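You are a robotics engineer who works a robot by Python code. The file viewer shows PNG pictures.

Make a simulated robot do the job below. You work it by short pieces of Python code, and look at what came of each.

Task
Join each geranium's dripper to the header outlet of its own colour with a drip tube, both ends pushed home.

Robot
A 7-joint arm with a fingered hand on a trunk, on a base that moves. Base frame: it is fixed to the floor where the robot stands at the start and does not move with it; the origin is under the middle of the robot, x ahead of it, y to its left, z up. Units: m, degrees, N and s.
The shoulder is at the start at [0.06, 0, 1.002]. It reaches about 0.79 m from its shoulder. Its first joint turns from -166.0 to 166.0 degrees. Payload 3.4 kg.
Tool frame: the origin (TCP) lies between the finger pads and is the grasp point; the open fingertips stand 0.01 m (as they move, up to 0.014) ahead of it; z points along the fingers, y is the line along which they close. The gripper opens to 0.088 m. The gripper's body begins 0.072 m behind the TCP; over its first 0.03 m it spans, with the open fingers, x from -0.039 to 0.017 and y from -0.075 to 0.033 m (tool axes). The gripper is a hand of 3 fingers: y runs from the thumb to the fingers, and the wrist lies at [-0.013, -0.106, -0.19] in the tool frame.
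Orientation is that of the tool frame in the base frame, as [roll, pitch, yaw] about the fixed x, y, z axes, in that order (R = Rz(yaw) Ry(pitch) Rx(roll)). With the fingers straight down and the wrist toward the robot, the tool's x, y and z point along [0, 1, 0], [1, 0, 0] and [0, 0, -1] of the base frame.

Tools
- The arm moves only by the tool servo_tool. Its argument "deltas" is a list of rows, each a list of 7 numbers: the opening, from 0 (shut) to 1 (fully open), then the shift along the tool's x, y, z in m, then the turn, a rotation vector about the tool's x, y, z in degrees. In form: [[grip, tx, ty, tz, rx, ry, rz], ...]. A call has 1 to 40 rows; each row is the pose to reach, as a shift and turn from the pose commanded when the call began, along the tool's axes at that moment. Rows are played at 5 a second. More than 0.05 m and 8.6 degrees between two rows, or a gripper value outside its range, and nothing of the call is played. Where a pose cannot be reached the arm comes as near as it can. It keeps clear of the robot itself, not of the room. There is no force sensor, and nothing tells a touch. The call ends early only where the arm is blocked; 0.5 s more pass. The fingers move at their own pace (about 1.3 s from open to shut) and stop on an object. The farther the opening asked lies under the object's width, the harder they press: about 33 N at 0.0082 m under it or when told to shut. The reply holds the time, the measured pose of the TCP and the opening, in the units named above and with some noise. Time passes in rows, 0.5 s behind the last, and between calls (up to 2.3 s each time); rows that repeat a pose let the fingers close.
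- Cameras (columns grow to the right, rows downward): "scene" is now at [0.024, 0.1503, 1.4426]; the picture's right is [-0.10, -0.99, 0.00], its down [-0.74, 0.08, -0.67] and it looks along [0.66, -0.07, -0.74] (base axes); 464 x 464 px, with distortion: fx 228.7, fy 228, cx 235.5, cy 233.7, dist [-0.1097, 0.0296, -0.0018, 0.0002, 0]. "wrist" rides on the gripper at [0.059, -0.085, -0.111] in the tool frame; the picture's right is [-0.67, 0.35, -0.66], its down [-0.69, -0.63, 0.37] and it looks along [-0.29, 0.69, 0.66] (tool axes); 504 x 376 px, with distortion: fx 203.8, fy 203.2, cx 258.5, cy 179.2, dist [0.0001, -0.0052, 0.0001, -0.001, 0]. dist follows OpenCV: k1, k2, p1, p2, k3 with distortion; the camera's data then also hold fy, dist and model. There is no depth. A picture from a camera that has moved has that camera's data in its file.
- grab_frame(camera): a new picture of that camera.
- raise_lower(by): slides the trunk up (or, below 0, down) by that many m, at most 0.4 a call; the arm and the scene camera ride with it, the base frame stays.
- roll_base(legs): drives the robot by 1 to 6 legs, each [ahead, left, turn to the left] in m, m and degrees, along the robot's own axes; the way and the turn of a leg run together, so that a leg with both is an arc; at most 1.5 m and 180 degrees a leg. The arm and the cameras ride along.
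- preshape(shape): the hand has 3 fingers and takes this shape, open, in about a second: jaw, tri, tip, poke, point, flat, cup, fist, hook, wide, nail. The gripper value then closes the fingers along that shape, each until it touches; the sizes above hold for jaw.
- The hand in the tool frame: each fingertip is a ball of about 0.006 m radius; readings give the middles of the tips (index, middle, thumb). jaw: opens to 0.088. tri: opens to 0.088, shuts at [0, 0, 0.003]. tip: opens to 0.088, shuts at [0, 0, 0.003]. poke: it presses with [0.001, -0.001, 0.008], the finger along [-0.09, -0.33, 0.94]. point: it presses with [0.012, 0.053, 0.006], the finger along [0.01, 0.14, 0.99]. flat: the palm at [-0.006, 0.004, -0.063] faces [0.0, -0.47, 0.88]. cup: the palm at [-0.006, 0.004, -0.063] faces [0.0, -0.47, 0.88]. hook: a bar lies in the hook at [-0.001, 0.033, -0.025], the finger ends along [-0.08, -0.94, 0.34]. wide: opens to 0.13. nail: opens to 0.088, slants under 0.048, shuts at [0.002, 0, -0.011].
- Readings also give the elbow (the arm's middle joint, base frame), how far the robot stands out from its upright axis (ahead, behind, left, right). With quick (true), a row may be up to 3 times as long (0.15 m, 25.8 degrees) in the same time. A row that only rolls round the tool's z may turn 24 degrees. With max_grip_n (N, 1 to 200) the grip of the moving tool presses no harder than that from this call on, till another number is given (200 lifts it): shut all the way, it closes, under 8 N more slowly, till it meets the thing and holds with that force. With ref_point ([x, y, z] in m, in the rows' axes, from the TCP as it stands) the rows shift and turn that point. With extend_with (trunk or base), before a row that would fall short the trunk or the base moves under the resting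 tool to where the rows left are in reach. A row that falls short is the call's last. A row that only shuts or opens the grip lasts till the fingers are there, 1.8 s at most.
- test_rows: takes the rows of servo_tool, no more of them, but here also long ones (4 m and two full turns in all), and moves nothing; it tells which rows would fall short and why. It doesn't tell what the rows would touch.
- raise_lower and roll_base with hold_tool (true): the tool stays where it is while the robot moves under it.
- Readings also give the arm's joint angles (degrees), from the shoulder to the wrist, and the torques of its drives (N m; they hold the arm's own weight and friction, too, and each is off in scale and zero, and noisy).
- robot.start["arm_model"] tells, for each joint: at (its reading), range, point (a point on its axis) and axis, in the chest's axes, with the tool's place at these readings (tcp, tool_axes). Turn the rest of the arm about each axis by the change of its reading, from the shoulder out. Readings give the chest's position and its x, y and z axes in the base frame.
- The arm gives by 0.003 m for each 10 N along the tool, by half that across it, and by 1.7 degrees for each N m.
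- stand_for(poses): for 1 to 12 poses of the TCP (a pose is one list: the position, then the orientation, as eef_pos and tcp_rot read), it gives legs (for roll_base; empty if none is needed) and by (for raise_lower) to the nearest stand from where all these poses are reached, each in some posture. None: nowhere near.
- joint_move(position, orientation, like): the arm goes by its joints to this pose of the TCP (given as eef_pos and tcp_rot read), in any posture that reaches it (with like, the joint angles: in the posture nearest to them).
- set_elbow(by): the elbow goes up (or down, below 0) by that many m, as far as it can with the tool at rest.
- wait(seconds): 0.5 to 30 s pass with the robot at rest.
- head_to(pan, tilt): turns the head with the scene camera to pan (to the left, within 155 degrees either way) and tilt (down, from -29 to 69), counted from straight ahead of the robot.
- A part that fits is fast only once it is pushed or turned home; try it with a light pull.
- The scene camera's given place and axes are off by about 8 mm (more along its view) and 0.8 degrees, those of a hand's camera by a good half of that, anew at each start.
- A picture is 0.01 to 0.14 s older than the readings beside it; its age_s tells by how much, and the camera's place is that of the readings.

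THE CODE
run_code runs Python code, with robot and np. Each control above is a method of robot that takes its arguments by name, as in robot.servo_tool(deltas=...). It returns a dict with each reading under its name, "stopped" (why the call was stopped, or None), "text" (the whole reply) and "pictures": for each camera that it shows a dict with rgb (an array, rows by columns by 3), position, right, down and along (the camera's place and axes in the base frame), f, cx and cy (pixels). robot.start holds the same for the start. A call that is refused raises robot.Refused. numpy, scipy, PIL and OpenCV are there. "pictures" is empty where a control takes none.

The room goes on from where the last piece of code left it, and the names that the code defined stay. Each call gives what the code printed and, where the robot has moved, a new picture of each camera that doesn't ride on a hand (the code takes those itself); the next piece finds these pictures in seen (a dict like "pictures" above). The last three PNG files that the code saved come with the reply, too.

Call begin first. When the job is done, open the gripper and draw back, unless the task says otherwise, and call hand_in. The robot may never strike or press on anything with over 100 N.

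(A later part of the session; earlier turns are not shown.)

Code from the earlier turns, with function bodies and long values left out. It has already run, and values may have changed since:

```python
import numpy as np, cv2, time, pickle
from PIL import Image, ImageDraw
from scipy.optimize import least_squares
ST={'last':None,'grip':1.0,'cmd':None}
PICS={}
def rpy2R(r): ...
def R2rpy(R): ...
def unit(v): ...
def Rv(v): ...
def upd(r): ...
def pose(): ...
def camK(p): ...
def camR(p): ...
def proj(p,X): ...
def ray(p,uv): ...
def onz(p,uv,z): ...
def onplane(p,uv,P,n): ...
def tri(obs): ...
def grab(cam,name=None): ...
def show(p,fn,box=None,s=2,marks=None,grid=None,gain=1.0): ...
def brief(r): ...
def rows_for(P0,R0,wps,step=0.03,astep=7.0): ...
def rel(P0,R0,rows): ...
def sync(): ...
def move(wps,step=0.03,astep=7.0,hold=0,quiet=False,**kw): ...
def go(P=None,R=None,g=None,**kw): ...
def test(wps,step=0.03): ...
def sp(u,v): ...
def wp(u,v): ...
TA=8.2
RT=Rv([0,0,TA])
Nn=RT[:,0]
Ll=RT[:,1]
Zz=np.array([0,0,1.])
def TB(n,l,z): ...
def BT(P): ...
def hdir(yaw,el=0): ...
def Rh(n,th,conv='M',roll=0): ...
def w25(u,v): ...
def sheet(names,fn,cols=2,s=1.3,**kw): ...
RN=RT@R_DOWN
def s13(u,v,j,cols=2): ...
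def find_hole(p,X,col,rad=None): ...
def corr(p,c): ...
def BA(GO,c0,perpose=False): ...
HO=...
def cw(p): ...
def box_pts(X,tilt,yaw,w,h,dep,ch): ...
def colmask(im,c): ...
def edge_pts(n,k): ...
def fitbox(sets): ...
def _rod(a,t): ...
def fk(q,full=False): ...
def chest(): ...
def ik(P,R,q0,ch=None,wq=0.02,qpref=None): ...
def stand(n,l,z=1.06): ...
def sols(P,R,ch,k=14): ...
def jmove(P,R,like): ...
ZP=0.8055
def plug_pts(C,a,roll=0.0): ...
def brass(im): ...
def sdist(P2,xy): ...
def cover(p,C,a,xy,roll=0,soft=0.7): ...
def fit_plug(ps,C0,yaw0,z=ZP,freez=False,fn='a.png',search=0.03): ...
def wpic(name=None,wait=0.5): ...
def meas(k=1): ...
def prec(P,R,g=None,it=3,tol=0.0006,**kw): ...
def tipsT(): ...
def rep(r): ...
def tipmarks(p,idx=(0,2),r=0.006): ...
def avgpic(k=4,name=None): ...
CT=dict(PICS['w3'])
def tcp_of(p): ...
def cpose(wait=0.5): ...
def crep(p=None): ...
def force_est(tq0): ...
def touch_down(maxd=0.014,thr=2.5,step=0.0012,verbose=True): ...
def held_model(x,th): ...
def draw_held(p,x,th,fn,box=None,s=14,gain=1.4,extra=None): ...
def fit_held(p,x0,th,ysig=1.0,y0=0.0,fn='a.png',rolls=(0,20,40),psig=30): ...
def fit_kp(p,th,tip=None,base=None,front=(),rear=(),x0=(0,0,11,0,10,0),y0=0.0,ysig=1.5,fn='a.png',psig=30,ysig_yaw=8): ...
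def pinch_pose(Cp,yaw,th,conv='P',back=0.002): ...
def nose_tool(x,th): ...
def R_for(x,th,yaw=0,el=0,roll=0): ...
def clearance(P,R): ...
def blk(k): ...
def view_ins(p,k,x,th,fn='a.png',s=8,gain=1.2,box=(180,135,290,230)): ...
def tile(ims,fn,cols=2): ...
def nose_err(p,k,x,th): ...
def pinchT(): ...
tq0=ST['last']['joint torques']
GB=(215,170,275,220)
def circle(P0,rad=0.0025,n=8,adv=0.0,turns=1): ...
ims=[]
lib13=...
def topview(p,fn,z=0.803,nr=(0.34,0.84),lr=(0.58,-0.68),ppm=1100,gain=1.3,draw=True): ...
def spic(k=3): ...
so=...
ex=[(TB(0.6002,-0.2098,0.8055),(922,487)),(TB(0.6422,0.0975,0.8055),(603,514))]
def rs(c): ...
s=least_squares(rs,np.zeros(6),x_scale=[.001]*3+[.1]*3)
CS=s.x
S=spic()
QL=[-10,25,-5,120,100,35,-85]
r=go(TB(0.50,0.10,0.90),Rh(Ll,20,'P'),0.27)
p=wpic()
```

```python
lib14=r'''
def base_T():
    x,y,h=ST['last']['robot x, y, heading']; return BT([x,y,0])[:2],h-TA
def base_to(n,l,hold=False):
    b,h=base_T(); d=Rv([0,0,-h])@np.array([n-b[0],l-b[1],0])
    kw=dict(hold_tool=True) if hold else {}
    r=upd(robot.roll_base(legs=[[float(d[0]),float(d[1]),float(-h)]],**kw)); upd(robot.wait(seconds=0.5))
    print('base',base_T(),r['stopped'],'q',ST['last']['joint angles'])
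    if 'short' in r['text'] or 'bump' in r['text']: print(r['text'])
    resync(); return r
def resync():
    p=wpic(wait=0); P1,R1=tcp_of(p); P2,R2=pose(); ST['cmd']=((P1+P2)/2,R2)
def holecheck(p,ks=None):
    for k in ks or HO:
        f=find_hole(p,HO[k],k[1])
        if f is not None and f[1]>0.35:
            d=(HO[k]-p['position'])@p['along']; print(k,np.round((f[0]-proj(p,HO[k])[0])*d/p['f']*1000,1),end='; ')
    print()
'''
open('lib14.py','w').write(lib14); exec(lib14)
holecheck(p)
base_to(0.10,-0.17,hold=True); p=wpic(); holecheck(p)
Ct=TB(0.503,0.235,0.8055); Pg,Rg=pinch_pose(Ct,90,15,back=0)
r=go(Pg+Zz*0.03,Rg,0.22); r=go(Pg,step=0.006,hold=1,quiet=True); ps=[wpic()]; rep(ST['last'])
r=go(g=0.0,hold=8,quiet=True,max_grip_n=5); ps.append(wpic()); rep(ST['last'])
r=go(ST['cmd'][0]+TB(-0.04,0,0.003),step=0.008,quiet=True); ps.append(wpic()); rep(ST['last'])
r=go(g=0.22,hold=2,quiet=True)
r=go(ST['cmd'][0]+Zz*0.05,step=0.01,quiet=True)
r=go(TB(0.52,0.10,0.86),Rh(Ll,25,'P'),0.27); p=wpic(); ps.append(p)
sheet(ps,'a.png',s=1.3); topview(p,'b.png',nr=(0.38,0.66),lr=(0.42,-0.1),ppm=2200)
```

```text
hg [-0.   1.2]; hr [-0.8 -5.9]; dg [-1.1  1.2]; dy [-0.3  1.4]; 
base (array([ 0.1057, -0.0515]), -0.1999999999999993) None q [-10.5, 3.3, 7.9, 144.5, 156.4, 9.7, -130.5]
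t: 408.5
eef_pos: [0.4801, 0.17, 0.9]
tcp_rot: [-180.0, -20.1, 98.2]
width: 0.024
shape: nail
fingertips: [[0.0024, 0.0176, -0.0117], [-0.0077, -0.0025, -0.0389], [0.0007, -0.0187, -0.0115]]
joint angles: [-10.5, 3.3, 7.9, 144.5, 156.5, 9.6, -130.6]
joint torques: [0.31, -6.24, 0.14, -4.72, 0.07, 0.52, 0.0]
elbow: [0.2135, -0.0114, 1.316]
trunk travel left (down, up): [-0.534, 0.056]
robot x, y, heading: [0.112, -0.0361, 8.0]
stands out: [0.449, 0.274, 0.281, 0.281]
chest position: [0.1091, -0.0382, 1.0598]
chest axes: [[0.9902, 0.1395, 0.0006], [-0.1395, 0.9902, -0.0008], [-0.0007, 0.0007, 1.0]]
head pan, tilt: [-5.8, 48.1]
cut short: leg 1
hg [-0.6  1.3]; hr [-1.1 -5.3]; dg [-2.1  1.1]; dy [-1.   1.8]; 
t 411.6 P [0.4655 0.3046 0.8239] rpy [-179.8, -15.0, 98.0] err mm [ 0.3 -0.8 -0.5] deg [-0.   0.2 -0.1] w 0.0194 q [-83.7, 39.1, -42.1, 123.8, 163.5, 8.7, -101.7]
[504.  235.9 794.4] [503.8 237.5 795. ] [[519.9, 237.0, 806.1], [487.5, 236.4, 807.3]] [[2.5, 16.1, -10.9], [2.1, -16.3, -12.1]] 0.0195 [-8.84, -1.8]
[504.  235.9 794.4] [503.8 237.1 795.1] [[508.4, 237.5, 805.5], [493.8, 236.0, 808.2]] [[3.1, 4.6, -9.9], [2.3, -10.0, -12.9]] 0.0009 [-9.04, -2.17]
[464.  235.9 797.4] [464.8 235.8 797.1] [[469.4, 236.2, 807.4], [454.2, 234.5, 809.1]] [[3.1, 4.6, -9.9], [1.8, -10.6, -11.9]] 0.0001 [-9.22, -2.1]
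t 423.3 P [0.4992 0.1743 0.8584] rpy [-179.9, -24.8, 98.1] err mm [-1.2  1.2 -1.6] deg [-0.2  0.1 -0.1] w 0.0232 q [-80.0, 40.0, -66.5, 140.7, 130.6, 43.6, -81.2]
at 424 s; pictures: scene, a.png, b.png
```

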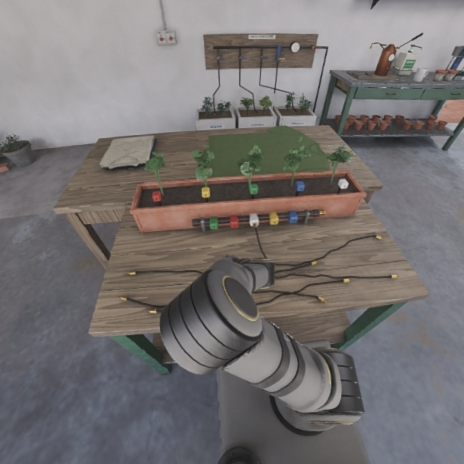

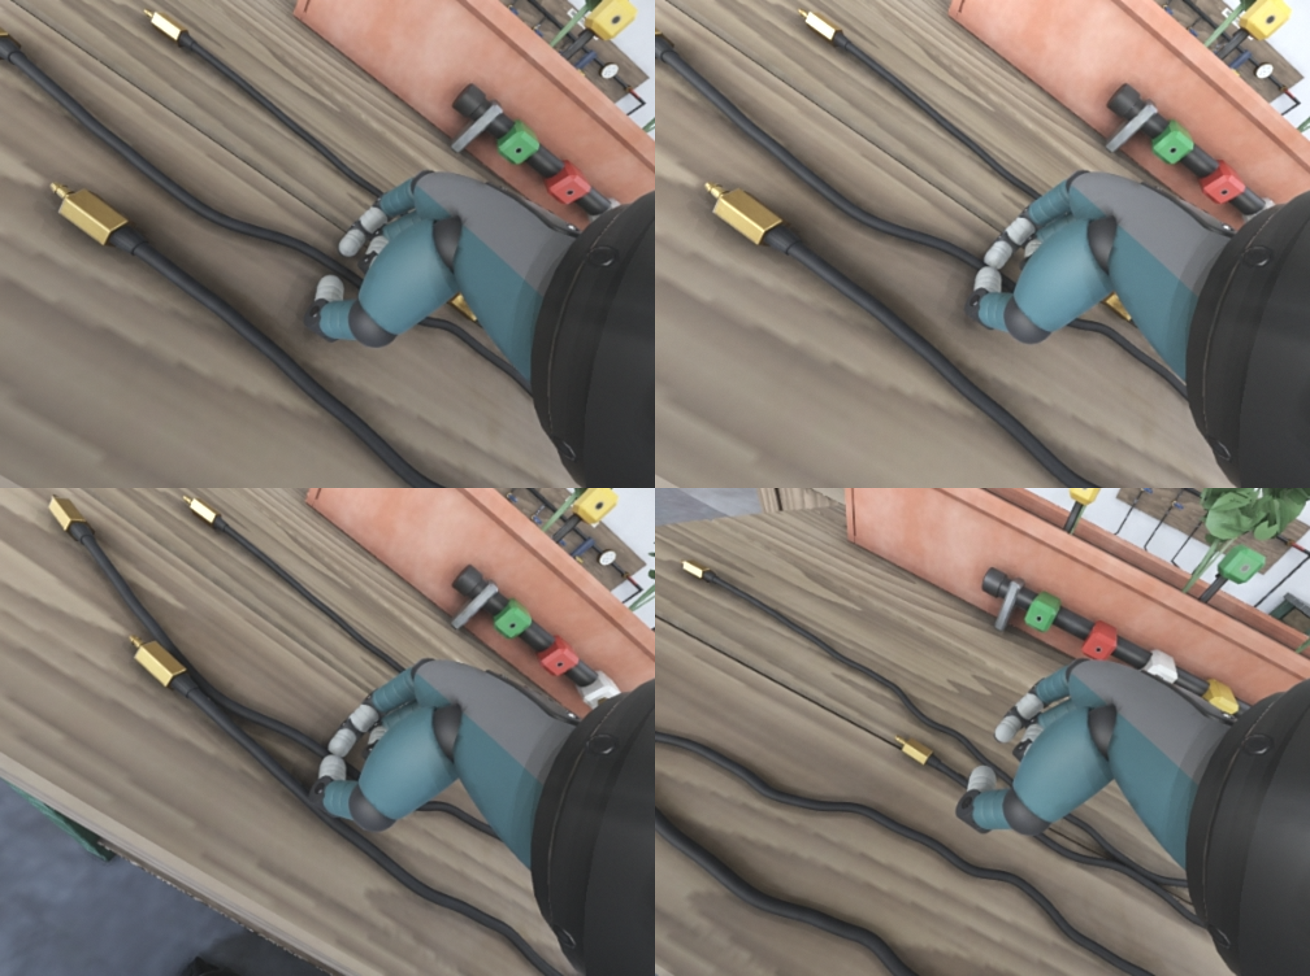

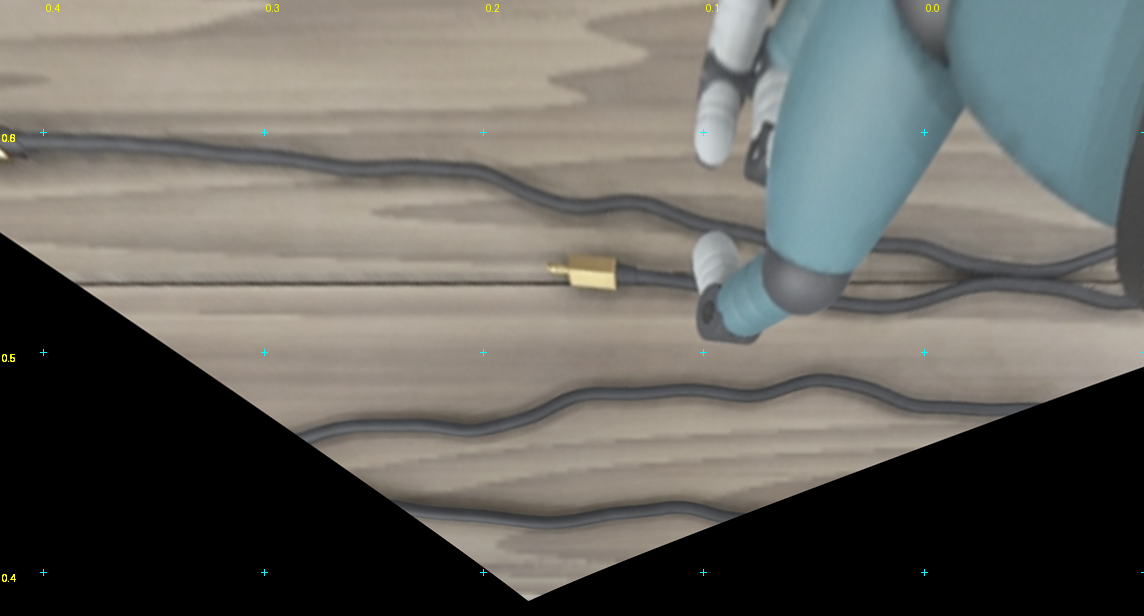

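```python
lib15=r'''
HB=(205,165,315,245)
def pick(Cp,yaw,th,g=0.25,fn='a.png',dz=0.0005,back=0.002):
    Pg,Rg=pinch_pose(Cp,yaw,th,back=back)
    r=go(Pg+Zz*0.02,Rg,g,quiet=True,step=0.02,astep=6); r=go(Pg+Zz*0.006,step=0.005,hold=1,quiet=True); ps=[crep()]; tq0=ST['last']['joint torques']
    r=go(Pg+Zz*dz,step=0.002,hold=1,quiet=True); ps.append(crep()); rep(ST['last']); print('F',np.round(force_est(tq0),1))
    r=go(g=0.0,hold=8,quiet=True,max_grip_n=5); ps.append(wpic(wait=1.0)); rep(ST['last'])
    r=go(ST['cmd'][0]+Zz*0.003,hold=2,quiet=True); rep(r); p=avgpic(3)
    tile([show(q,None,box=HB,s=4) for q in ps],fn,cols=3); show(p,'c.png',box=(225,175,285,230),s=14,gain=1.4,grid=5)
    return p
def tips_plug(th):
    Rp=Rh([1,0,0],th,'P'); t=np.array(ST['last']['fingertips'])[::2]@Rp.T*1000; print('tips (nose,left,up)',np.round(t,1).tolist(),'mid',np.round(t.mean(0),1)); return t.mean(0)
'''
open('lib15.py','w').write(lib15); exec(lib15)
Cp,yaw=fit_plug(p,TB(0.535,0.15,ZP),90,fn=None)
r=go(ST['cmd'][0]+TB(0.0,0.05,0.09),quiet=True)
base_to(0.10,-0.19)
r=jmove(TB(0.53,0.11,0.92),Rh(Ll,25,'P'),[-40,25,-5,120,130,20,-85])
TH=25
r=go(Cp+TB(0,-0.035,0.04),Rh(hdir(yaw),TH,'P'),0.24); p=wpic(); holecheck(p); Cp,yaw=fit_plug(p,Cp,yaw,fn='b.png')
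p=pick(Cp,yaw,TH,g=0.23); tips_plug(TH)
```

```text
plug [0.5348 0.1502 0.8055] yaw 83.5 cost 14.3
base (array([ 0.0982, -0.1982]), -0.09999999999999964) None q [-110.1, 10.8, -88.2, 136.1, 93.4, 13.0, -53.7]
ik [-68.  20. -32. 121. 138.   3. -87.] 0.0018597456746333734
{'t': 429.4, 'eef_pos': [0.5079, 0.1852, 0.9208], 'tcp_rot': [179.9, -24.9, 98.2], 'width': 0.0232, 'stopped': None, 'joint angles': [-69.0, 20.3, -32.8, 121.6, 134.2, 2.6, -83.0]}
err [-1.   0.7  0.8] [-0.1 -0.1 -0. ]
t 430.6 P [0.5118 0.1912 0.8455] rpy [179.9, -25.0, 91.6] err mm [-1.1  0.9  0. ] deg [ 0.  -0.1 -0.1] w 0.0213 q [-84.6, 43.6, -47.6, 119.1, 147.0, 13.7, -72.8]
hg [-0.4  0.8]; hr [-0.7  0.7]; hy [-1.5  0.3]; 
plug [0.536  0.1484 0.8055] yaw 82.2 cost 16.9
cmd [537.1 149.1 800.7] cam-cmd [-0.   0.3 -1.3] [-0.21 -0.14  0.09] read-cmd [0.1 1.  0.2] w 0.0209 tq [0.1, -11.14, -5.49, -2.62, 0.22, 0.18, 0.04]
cmd [537.1 149.1 795.2] cam-cmd [-1.6 -0.3  0.2] [-0.24 -0.25  0.18] read-cmd [ 0.5 -0.   1.1] w 0.0217 tq [0.09, -9.32, -3.74, -1.16, -0.02, 0.03, -0.03]
[537.1 149.1 795.2] [537.6 149.1 796.3] [[554.0, 144.8, 806.2], [520.7, 148.4, 808.2]] [[2.2, 16.9, -9.8], [2.4, -16.6, -12.1]] 0.0217 [-9.32, -1.16]
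F [0.9 0.7 4.6]
[537.1 149.1 795.2] [537.7 148.8 795.3] [[546.5, 146.7, 805.6], [524.4, 147.4, 807.2]] [[3.5, 9.0, -9.7], [2.1, -13.0, -12.2]] 0.0085 [-10.46, -2.12]
[537.1 149.1 798.2] [536.7 149.  797.7] [[545.5, 146.9, 808.0], [523.5, 147.7, 808.6]] [[3.5, 9.0, -9.7], [1.9, -12.9, -11.2]] 0.0083 [-11.09, -3.45]
tips (nose,left,up) [[-0.9, -9.0, 10.3], [-3.0, 12.9, 11.0]] mid [-2.   2.  10.6]
at 439 s; pictures: scene, b.png, a.png, c.png
```

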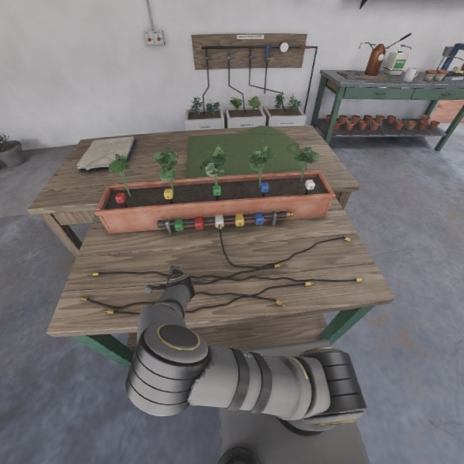

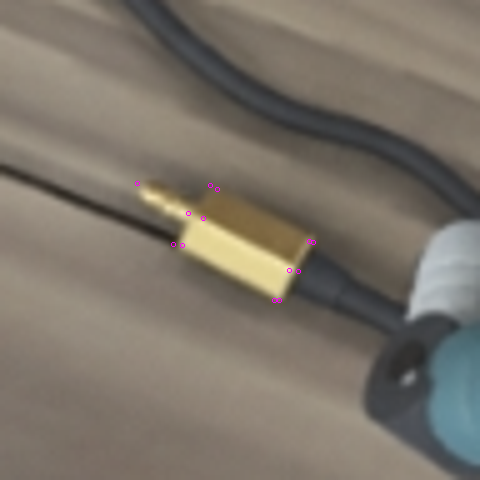

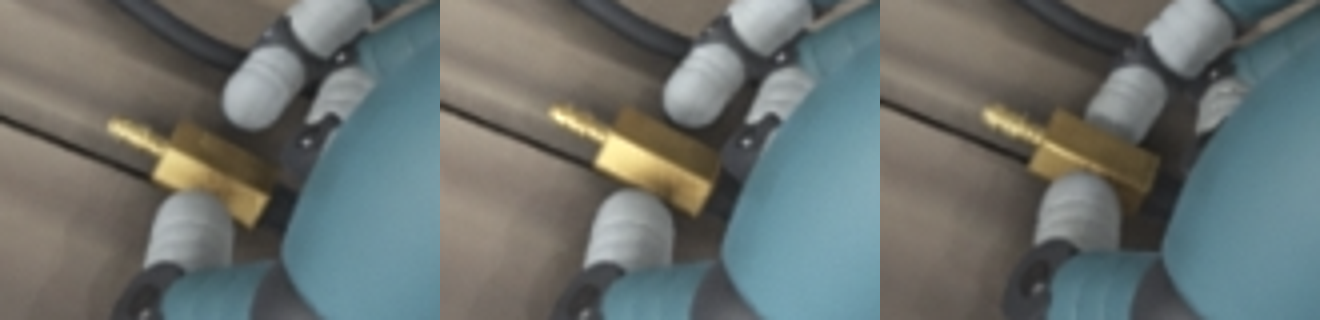

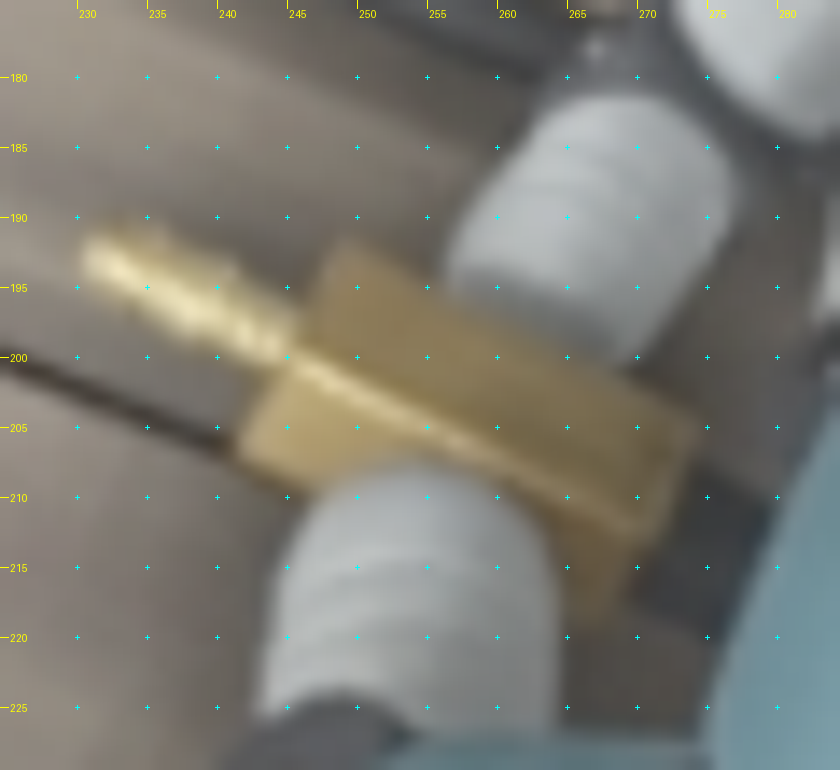

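```python
x=fit_kp(p,TH,tip=(231,192.6),front=[(249.2,191),(245.3,199.8),(241.3,206.7)],rear=[(274.7,204.5),(271,213.3),(267.3,219.7)],y0=2,ysig=3,fn=None,x0=(-2,2,11,0,0,0))
r=go(g=0.0,hold=4,quiet=True,max_grip_n=12); ps=[wpic()]; rep(ST['last'])
def carry(path,th,step=0.012,astep=4):
    ps=[]
    for n,l,z,yw in path:
        r=go(TB(n,l,z),Rh(hdir(yw),th,'P'),step=step,astep=astep,quiet=True); ps.append(wpic(wait=0)); print((n,l,z,yw),r['width'],np.round(r['joint angles']))
        if r['width']<0.002 or 'short' in r['text'] or r['stopped']: break
    return ps
ps+=carry([(0.54,0.135,0.86,80),(0.57,0.06,0.90,55),(0.61,-0.04,0.91,30),(0.65,-0.13,0.89,10),(0.685,-0.20,0.855,0)],TH)
tile([show(q,None,box=HB,s=4) for q in ps],'a.png',cols=3); show(ps[-1],'b.png')
```

```text
held [-0.9  1.4 10.7  3.5  1.  46.4] sd [0.2 1.  1.3 1.8 2.5 3.2] cost 2.2
[537.1 149.1 798.2] [536.8 149.2 797.6] [[545.6, 147.1, 807.9], [524.6, 148.8, 808.8]] [[3.5, 9.0, -9.7], [2.9, -12.0, -11.0]] 0.008 [-11.69, -2.96]
(0.54, 0.135, 0.86, 80) 0.008 [-86.  43. -48. 115. 135.   6. -57.]
(0.57, 0.06, 0.9, 55) 0.008 [-83.  34. -47. 116. 138. -15. -51.]
(0.61, -0.04, 0.91, 30) 0.0066 [-69.  33. -43. 112. 141. -28. -44.]
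(0.65, -0.13, 0.89, 10) 0.0075 [-49.  39. -34. 102. 143. -37. -39.]
(0.685, -0.2, 0.855, 0) 0.0075 [-34.  48. -28.  92. 143. -38. -36.]
at 454 s; pictures: scene, a.png, b.png
```

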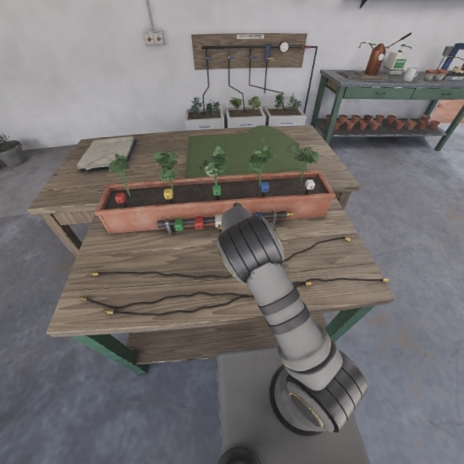

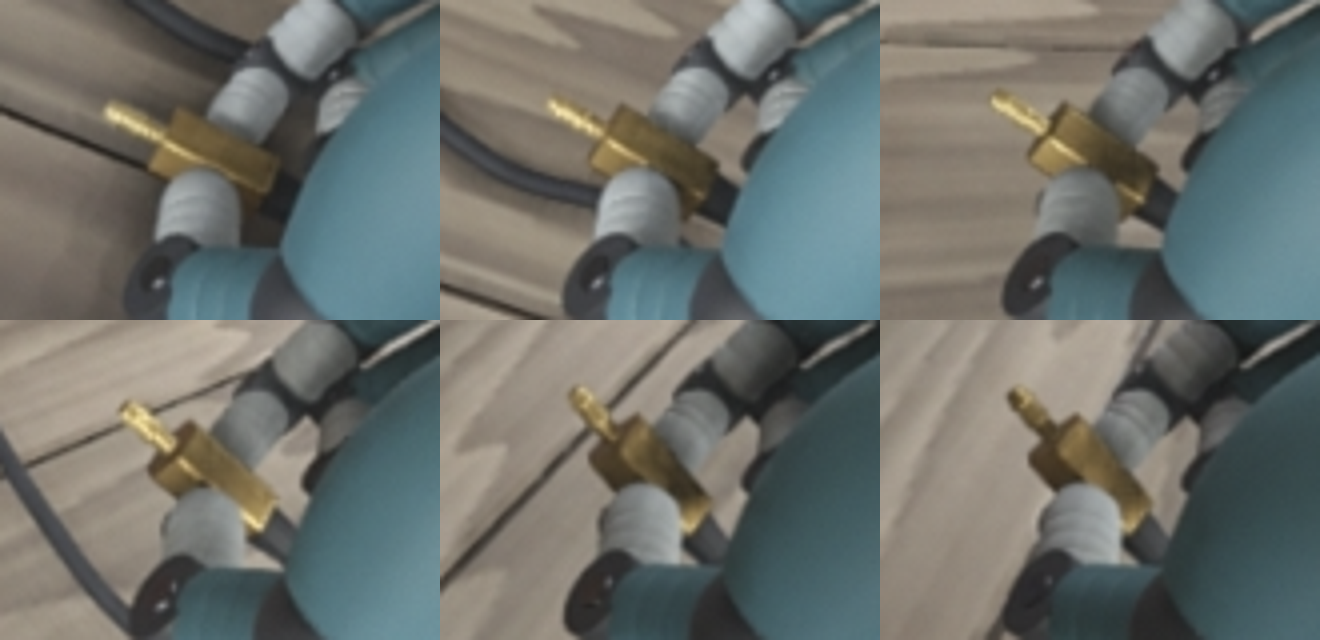

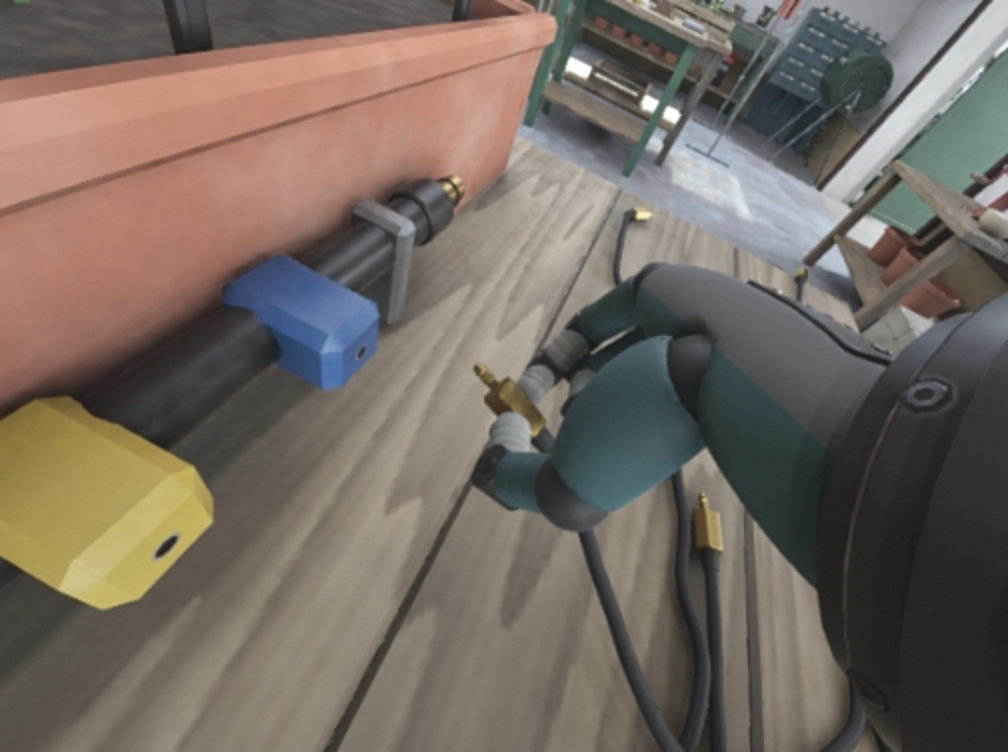

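```python
PINCH=np.array([0.003,-0.002,-0.0108])
def gop(Pp,R,**kw): return go(np.array(Pp)-R@PINCH,R,**kw)
TH=32; ps=[]
R=Rh(Nn,TH,'P')
r=gop(TB(0.685,-0.2,0.825),R,step=0.006,astep=3,quiet=True); ps.append(wpic()); tq0=ST['last']['joint torques']
for z in (0.815,0.810,0.8075):
    r=gop(TB(0.685,-0.2,z),R,step=0.003,quiet=True); ps.append(wpic()); print(np.round(force_est(tq0),1),r['width'])
tile([show(q,None,box=HB,s=5) for q in ps],'a.png',cols=2); show(ps[-1],'b.png',s=1.6)
```

```text
[ 0.3  0.1 -0.1] 0.0067
[ 0.8 -0.1 -0.8] 0.0071
[ 0.9 -0.   1.8] 0.0076
at 462 s; pictures: scene, a.png, b.png
```

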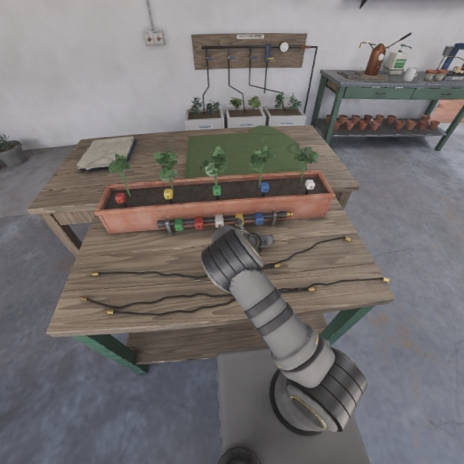

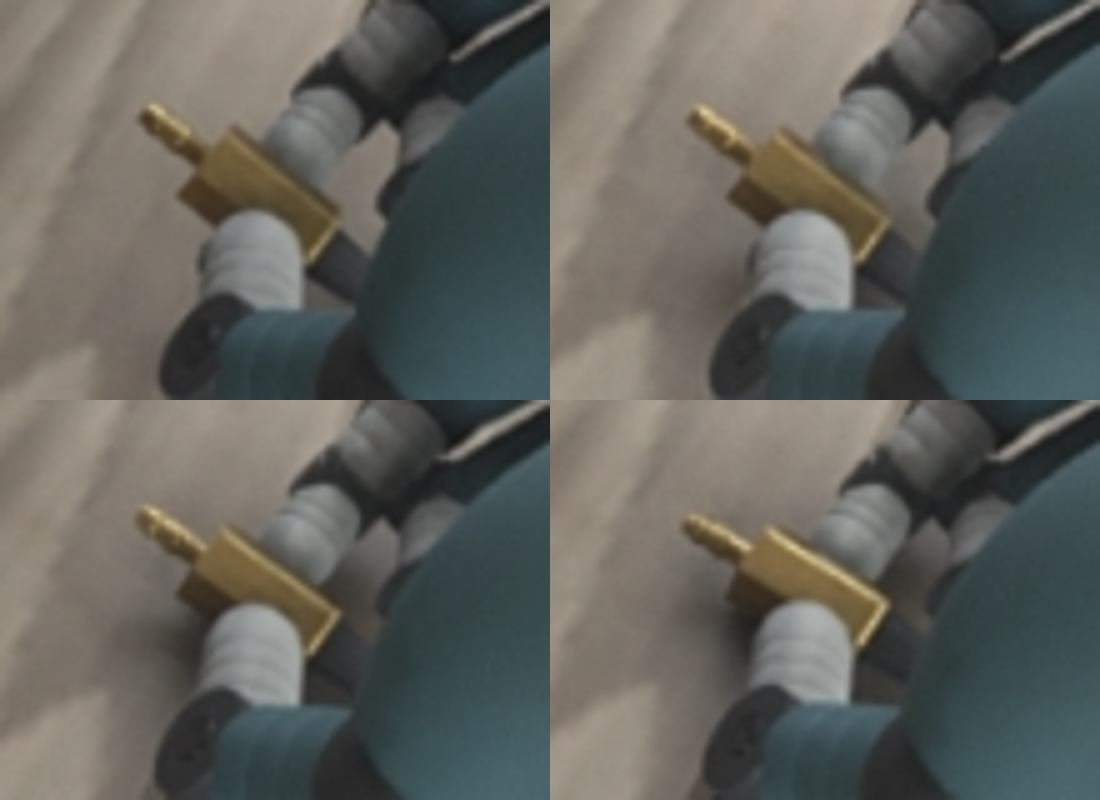

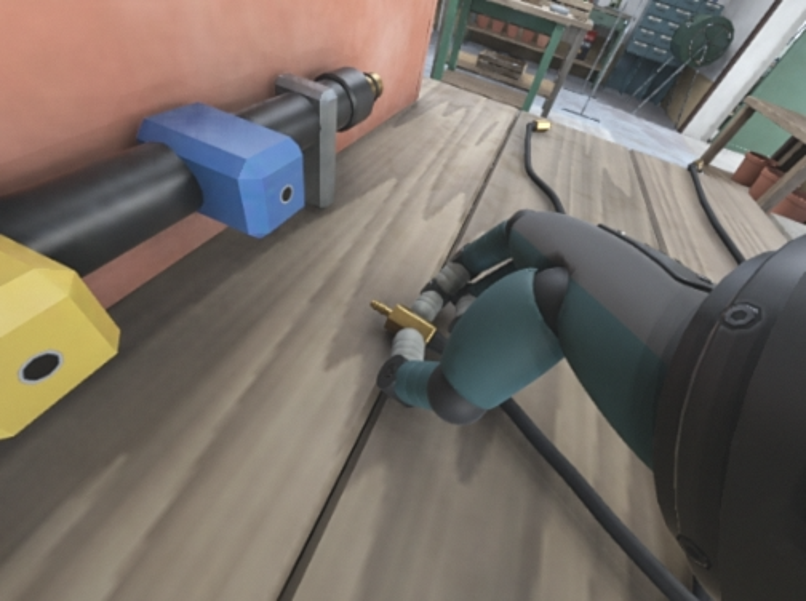

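```python
r=go(g=0.0,hold=3,quiet=True,max_grip_n=15); ps=[wpic()]; print(r['width'])
TH=20
r=gop(TB(0.69,-0.2,0.83),Rh(Nn,28,'P'),step=0.005,astep=2,quiet=True); ps.append(wpic())
r=gop(TB(0.695,-0.2,0.85),Rh(Nn,TH,'P'),step=0.005,astep=2); upd(robot.wait(seconds=0.5)); p=avgpic(); ps.append(p); holecheck(p,['hb','hy']); tips_plug(TH)
tile([show(q,None,box=HB,s=4) for q in ps],'a.png',cols=3); show(p,'c.png',box=(225,175,285,230),s=14,gain=1.5,grid=5)
```

```text
0.007
t 468.0 P [ 0.7167 -0.0994  0.8399] rpy [-179.9, -20.1, 8.2] err mm [-0.9  1.3  1.1] deg [ 0.1 -0.1  0. ] w 0.0074 q [-26.7, 52.0, -20.8, 83.5, 143.9, -44.4, -42.8]
hy [2.4 1.4]; 
tips (nose,left,up) [[-0.7, -7.6, 10.7], [-1.0, 12.3, 12.4]] mid [-0.9  2.4 11.6]
at 471 s; pictures: scene, a.png, c.png
```

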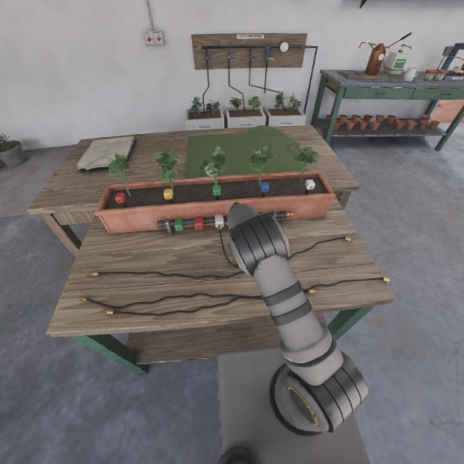

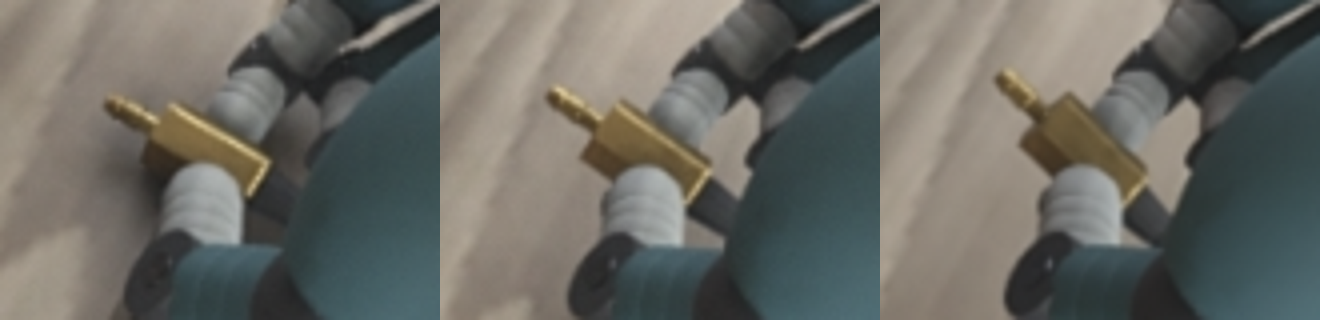

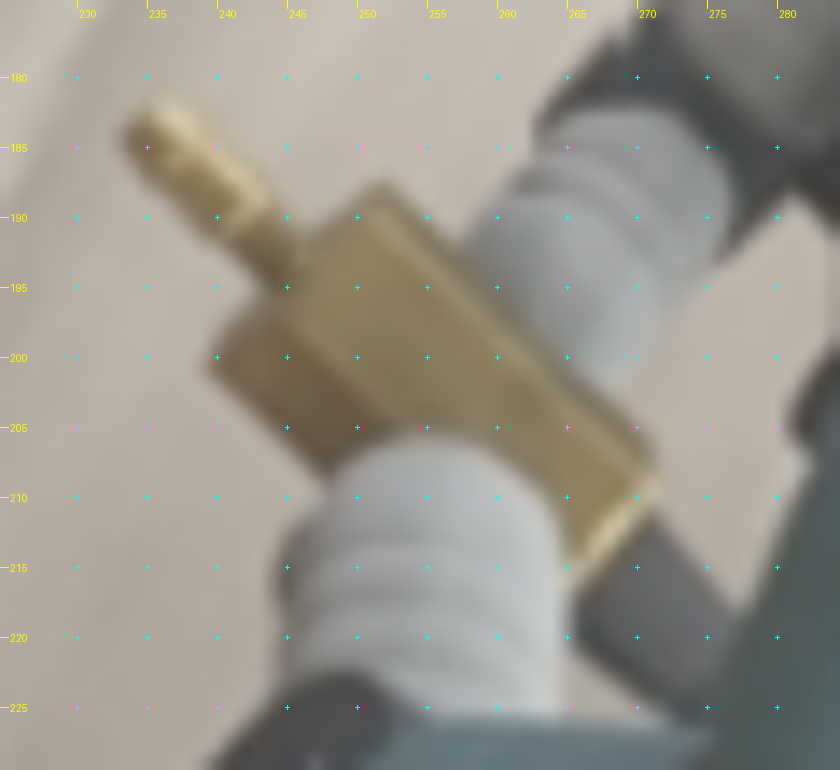

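```python
x=fit_kp(p,TH,tip=(234.5,182.8),front=[(251.7,187.2),(244.8,196.3),(239.2,200.5)],rear=[(271.1,206.2),(271.6,209.3),(265.5,216.3)],y0=2.2,ysig=1.2,fn='b.png',x0=(-2,2,11,0,5,0),ysig_yaw=15)
view_ins(p,'hb',x,TH,'a.png',box=(150,120,290,230),s=7)
```

```text
held [ 1.8  2.  14.4 -9.2  2.4 72.2] sd [0.2 0.8 1.  1.4 1.8 2.1] cost 9.4
at 471 s; pictures: b.png, a.png
```

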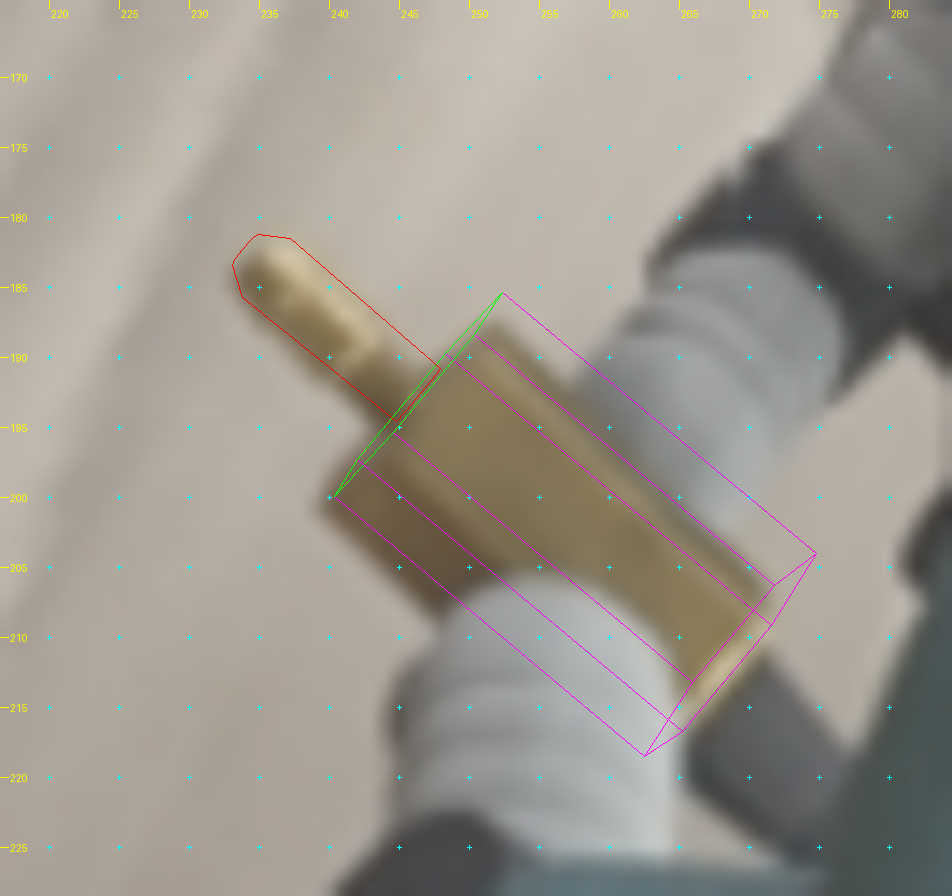

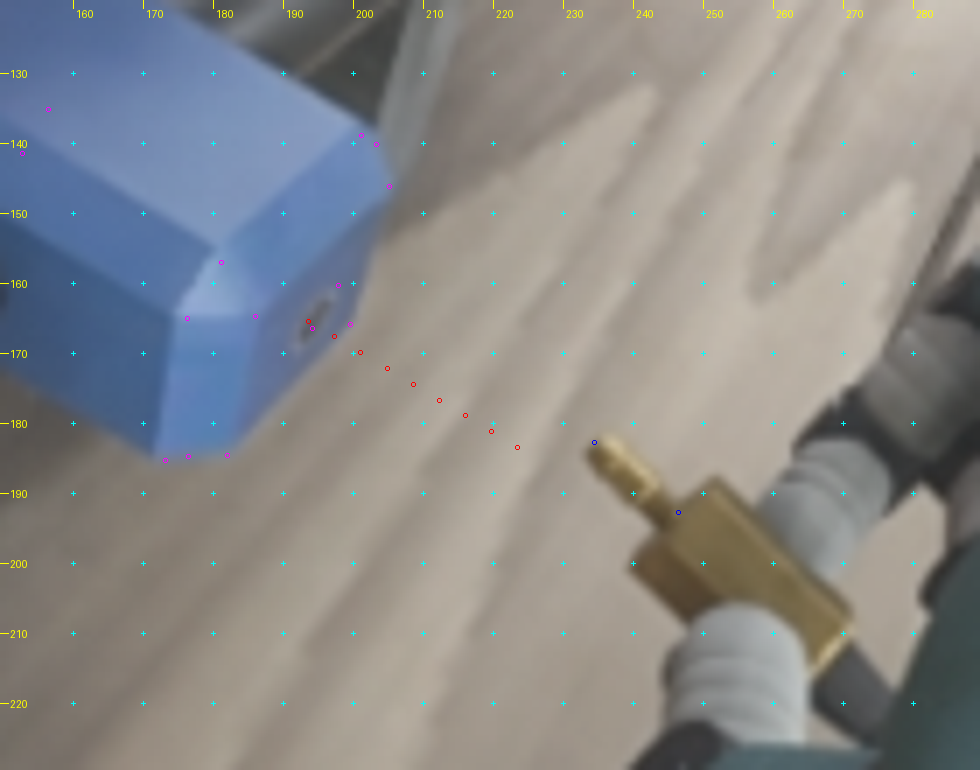

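```python
lib16=r'''
def fit_kp(p,th,tip,front={},rear={},axis=(),y0=2.2,ysig=1.2,z0=11.5,zsig=4,fn='b.png'):
    def res(x):
        b,n,C,a=held_model(x,th); B=proj(CT,b); T2,B2=proj(CT,[C+a*0.0208,C-a*0.01]); out=list((T2-tip)*1.5)
        d=unit(B2-T2)
        for q in axis: e=np.array(q)-T2; out.append(e[0]*d[1]-e[1]*d[0])
        for j,q in front.items(): out+=list(B[6+(3-j)%6]-q)
        for j,q in rear.items(): out+=list(B[(3-j)%6]-q)
        return np.r_[np.array(out)/0.6,(x[1]-y0)/ysig,(x[2]-z0)/zsig,x[3]/20,x[4]/40]
    s=least_squares(res,np.array([0,2,11,0,5,-37.]),x_scale=[1,1,1,3,3,10])
    x=s.x; sd=np.sqrt(np.diag(np.linalg.pinv(s.jac.T@s.jac)))
    print('held',np.round(x,1),'sd',np.round(sd,1),'cost',round(s.cost,1))
    if fn: draw_held(p,x,th,fn,s=11)
    return x
'''
open('lib16.py','w').write(lib16); exec(lib16)
x=fit_kp(p,TH,tip=(234.5,182.8),front={0:(251.7,187.2),1:(250.7,189.3),2:(244.8,196.3),3:(239.2,200.5)},rear={0:(271.1,206.2),1:(271.6,209.3),2:(265.5,216.3)},axis=[(244.6,192.8),(271.3,218)])
```

```text
held [  2.1   1.4  11.1  -6.5  12.3 -23.3] sd [0.2 0.7 0.9 1.6 2.  2.5] cost 1.0
at 471 s; pictures: b.png
```

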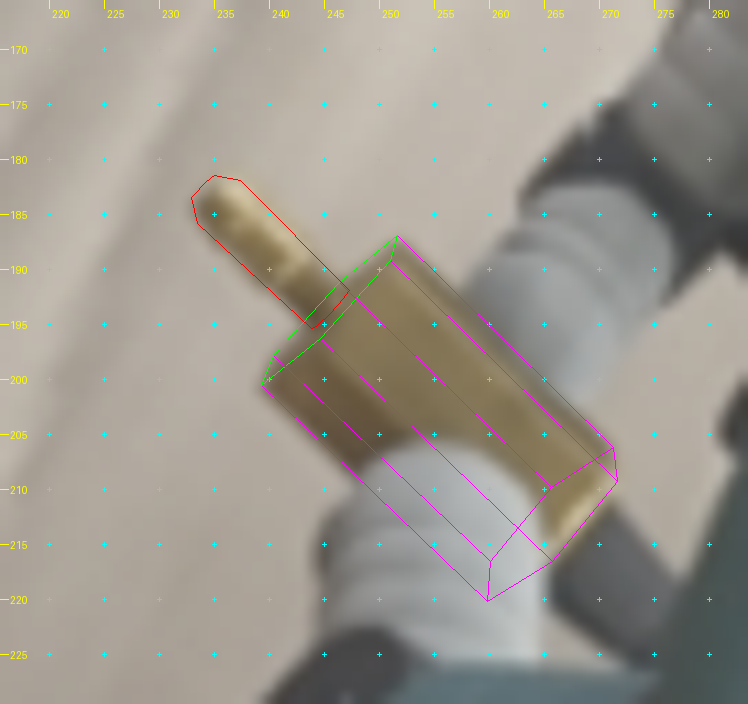

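```python
lib17=r'''
def aim(k,x,th,d=0.010,el=2,roll=0,yaw=0,**kw):
    T,a=nose_tool(x,th); Ri=R_for(x,th,el=el,roll=roll,yaw=yaw); Pi=HO[k]-Ri@T+ST.get('bias',np.zeros(3))
    clearance(Pi+Nn*0.011,Ri)
    r=go(Pi-Nn*(d+0.010),Ri,step=0.006,astep=2.5,quiet=True)
    r=go(Pi-Nn*d,Ri,step=0.004,hold=1,quiet=True); upd(robot.wait(seconds=0.5)); p=avgpic(); crep(p); print('nose err',nose_err(p,k,x,th),r['joint angles'])
    tile([view_ins(p,k,x,th,None,s=6.5,box=(185,135,285,230)),draw_held(p,x,th,None,s=9.5)],'a.png'); return p
'''
open('lib17.py','w').write(lib17); exec(lib17)
p=aim('hb',x,TH,el=3)
```

```text
{'cam': [0.758, -0.111, 0.96], 'wrist': [0.673, -0.103, 1.023], 'body': [0.731, -0.183, 0.925]}
cmd [ 711.4 -202.2  838.3] cam-cmd [-2.5 -1.1 -1. ] [0.02 0.02 0.08] read-cmd [ 0.5 -0.2 -0.1] w 0.0074 tq [0.59, -15.79, -1.36, -5.94, -0.45, -0.11, 0.0]
nose err [-12.5  -1.1  -1. ] [-16.8, 55.7, -10.5, 71.7, 142.9, -52.8, -58.7]
at 480 s; pictures: scene, a.png
```

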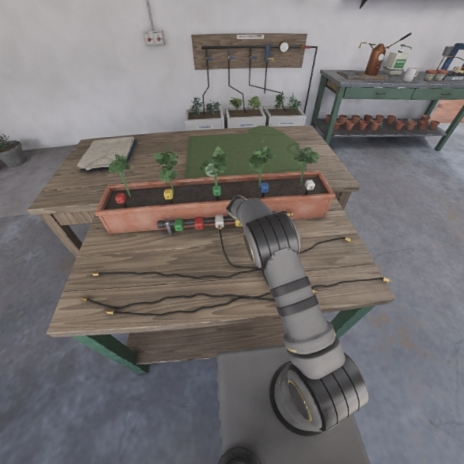

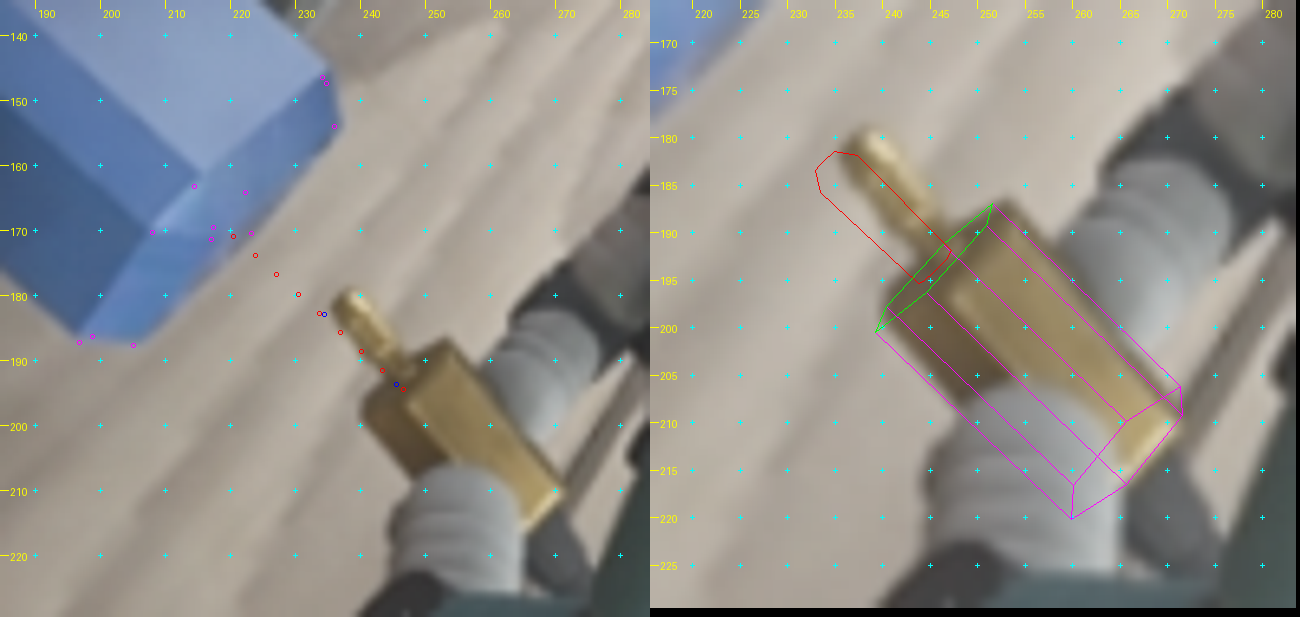

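```python
x=fit_kp(p,TH,tip=(237.7,180.2),front={0:(253,186.5),1:(252.2,189),2:(246.4,195.5),3:(240,199.2)},rear={0:(270.5,206.8),1:(271,210),2:(264.8,216.4)},axis=[(246,191.3),(270,218.5)],y0=1.8,z0=11.2,zsig=2)
def plug_world(x,th,R=None):
    R=ST['cmd'][1] if R is None else R; a=BT(R@nose_tool(x,th)[1]); print('plug yaw, pitch',np.round(np.degrees([np.arctan2(a[1],a[0]),np.arcsin(a[2])]),1),'cmd nose err',np.round(BT(ST['cmd'][0]+R@nose_tool(x,th)[0]-HO[KS])*1000,1))
KS='hb'; plug_world(x,TH); print(nose_err(p,KS,x,TH))
```

```text
held [  2.1   0.4  10.6  -7.8  19.4 -24.1] sd [0.2 0.7 0.9 1.6 1.9 2.5] cost 6.3
plug yaw, pitch [-1.2 10.1] cmd nose err [-10.2  -1.4   2.1]
[-12.7  -2.5   1.1]
at 480 s; pictures: b.png
```

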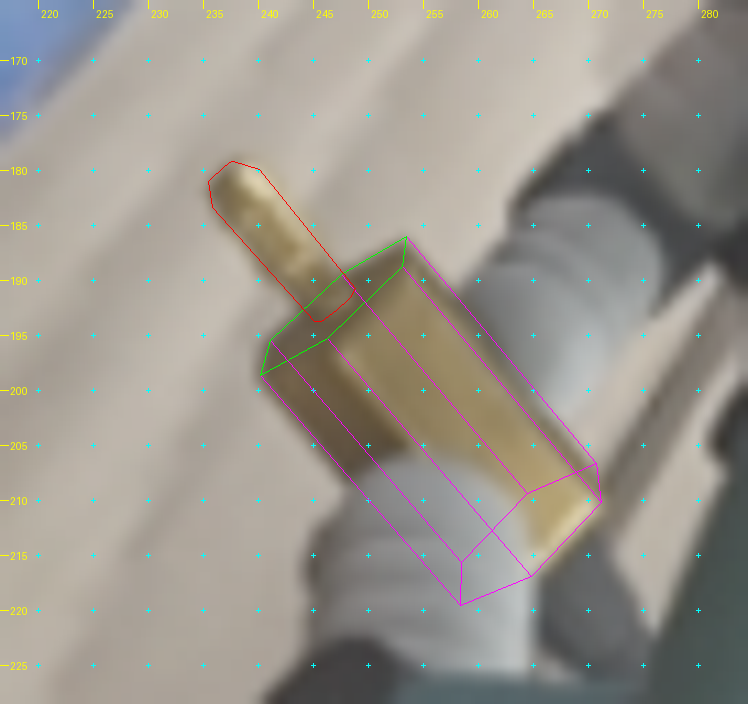

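```python
x=fit_kp(p,TH,tip=(237.7,180.2),front={0:(253,186.5),1:(252.2,189),2:(246.4,195.5),3:(240,199.2)},rear={0:(270.5,206.8),1:(271,210),2:(264.8,216.4)},axis=[(246,191.3),(270,218.5)],y0=1.3,ysig=0.3,z0=11.2,zsig=2,fn=None)
IB=(205,150,285,225)
def stepin(moves,fmax=8,s=5.5,cols=3,fn='a.png'):
    ims=[]
    for m in moves:
        r=go(ST['cmd'][0]+TB(*m)/1000,step=0.002,quiet=True); p=wpic(); F=force_est(ST['tq0']); print(m,'nose',nose_err(p,KS,x,TH),'F',np.round(F,1),'w',r['width']); ims.append(view_ins(p,KS,x,TH,None,s=s,box=IB))
        if F[0]<-fmax or r['width']<0.002: break
    tile(ims,fn,cols=min(cols,len(ims))); return p
ST['tq0']=ST['last']['joint torques']
p=stepin([(4,1.4,-2.4),(4,0,0)],s=8)
```

```text
held [  2.2   1.1  11.5  -7.5  19.9 -23.8] sd [0.2 0.3 0.4 1.6 1.8 2.5] cost 6.8
(4, 1.4, -2.4) nose [-6.9  0.8 -0.5] F [ 0.2 -0.2 -0.3] w 0.0073
(4, 0, 0) nose [-3.8  1.7  0. ] F [-0.  -0.  -0.4] w 0.0073
at 488 s; pictures: scene, a.png
```

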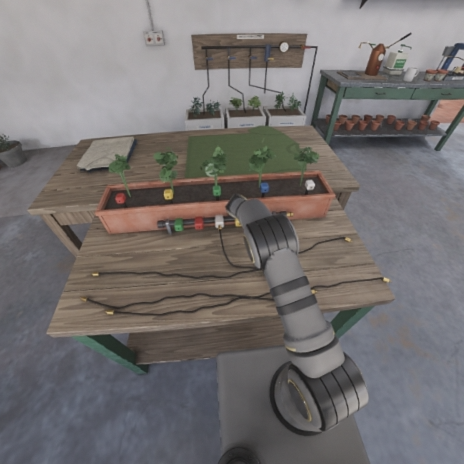

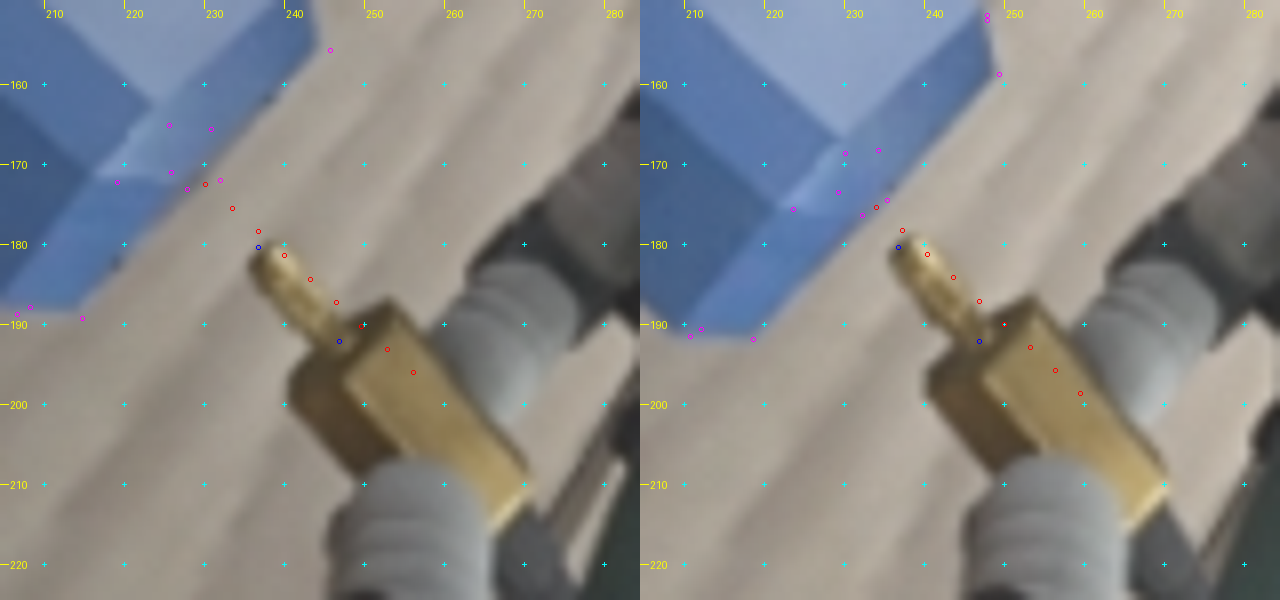

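```python
p=stepin([(3,-0.7,0),(2,0,0),(2,0,0.7),(2,0,1.5),(1.5,0,1.5),(1.5,0,0)],fmax=8.5)
```

```text
(3, -0.7, 0) nose [-0.2 -0.7  0.4] F [ 0.1 -0.1 -0.6] w 0.0073
(2, 0, 0) nose [ 1.8  1.3 -0.8] F [-1.8 -1.2 -2.2] w 0.0074
(2, 0, 0.7) nose [ 2.3 -2.  -0.2] F [-5.8 -3.6 -2.7] w 0.0064
(2, 0, 1.5) nose [ 4.2 -1.8  1.3] F [-7.2 -3.1 -3.5] w 0.0063
(1.5, 0, 1.5) nose [5.8 0.6 3.4] F [-6.8  0.3 -2.8] w 0.0063
(1.5, 0, 0) nose [6.8 0.3 3.6] F [-8.1  0.3 -3.2] w 0.0063
at 497 s; pictures: scene, a.png
```

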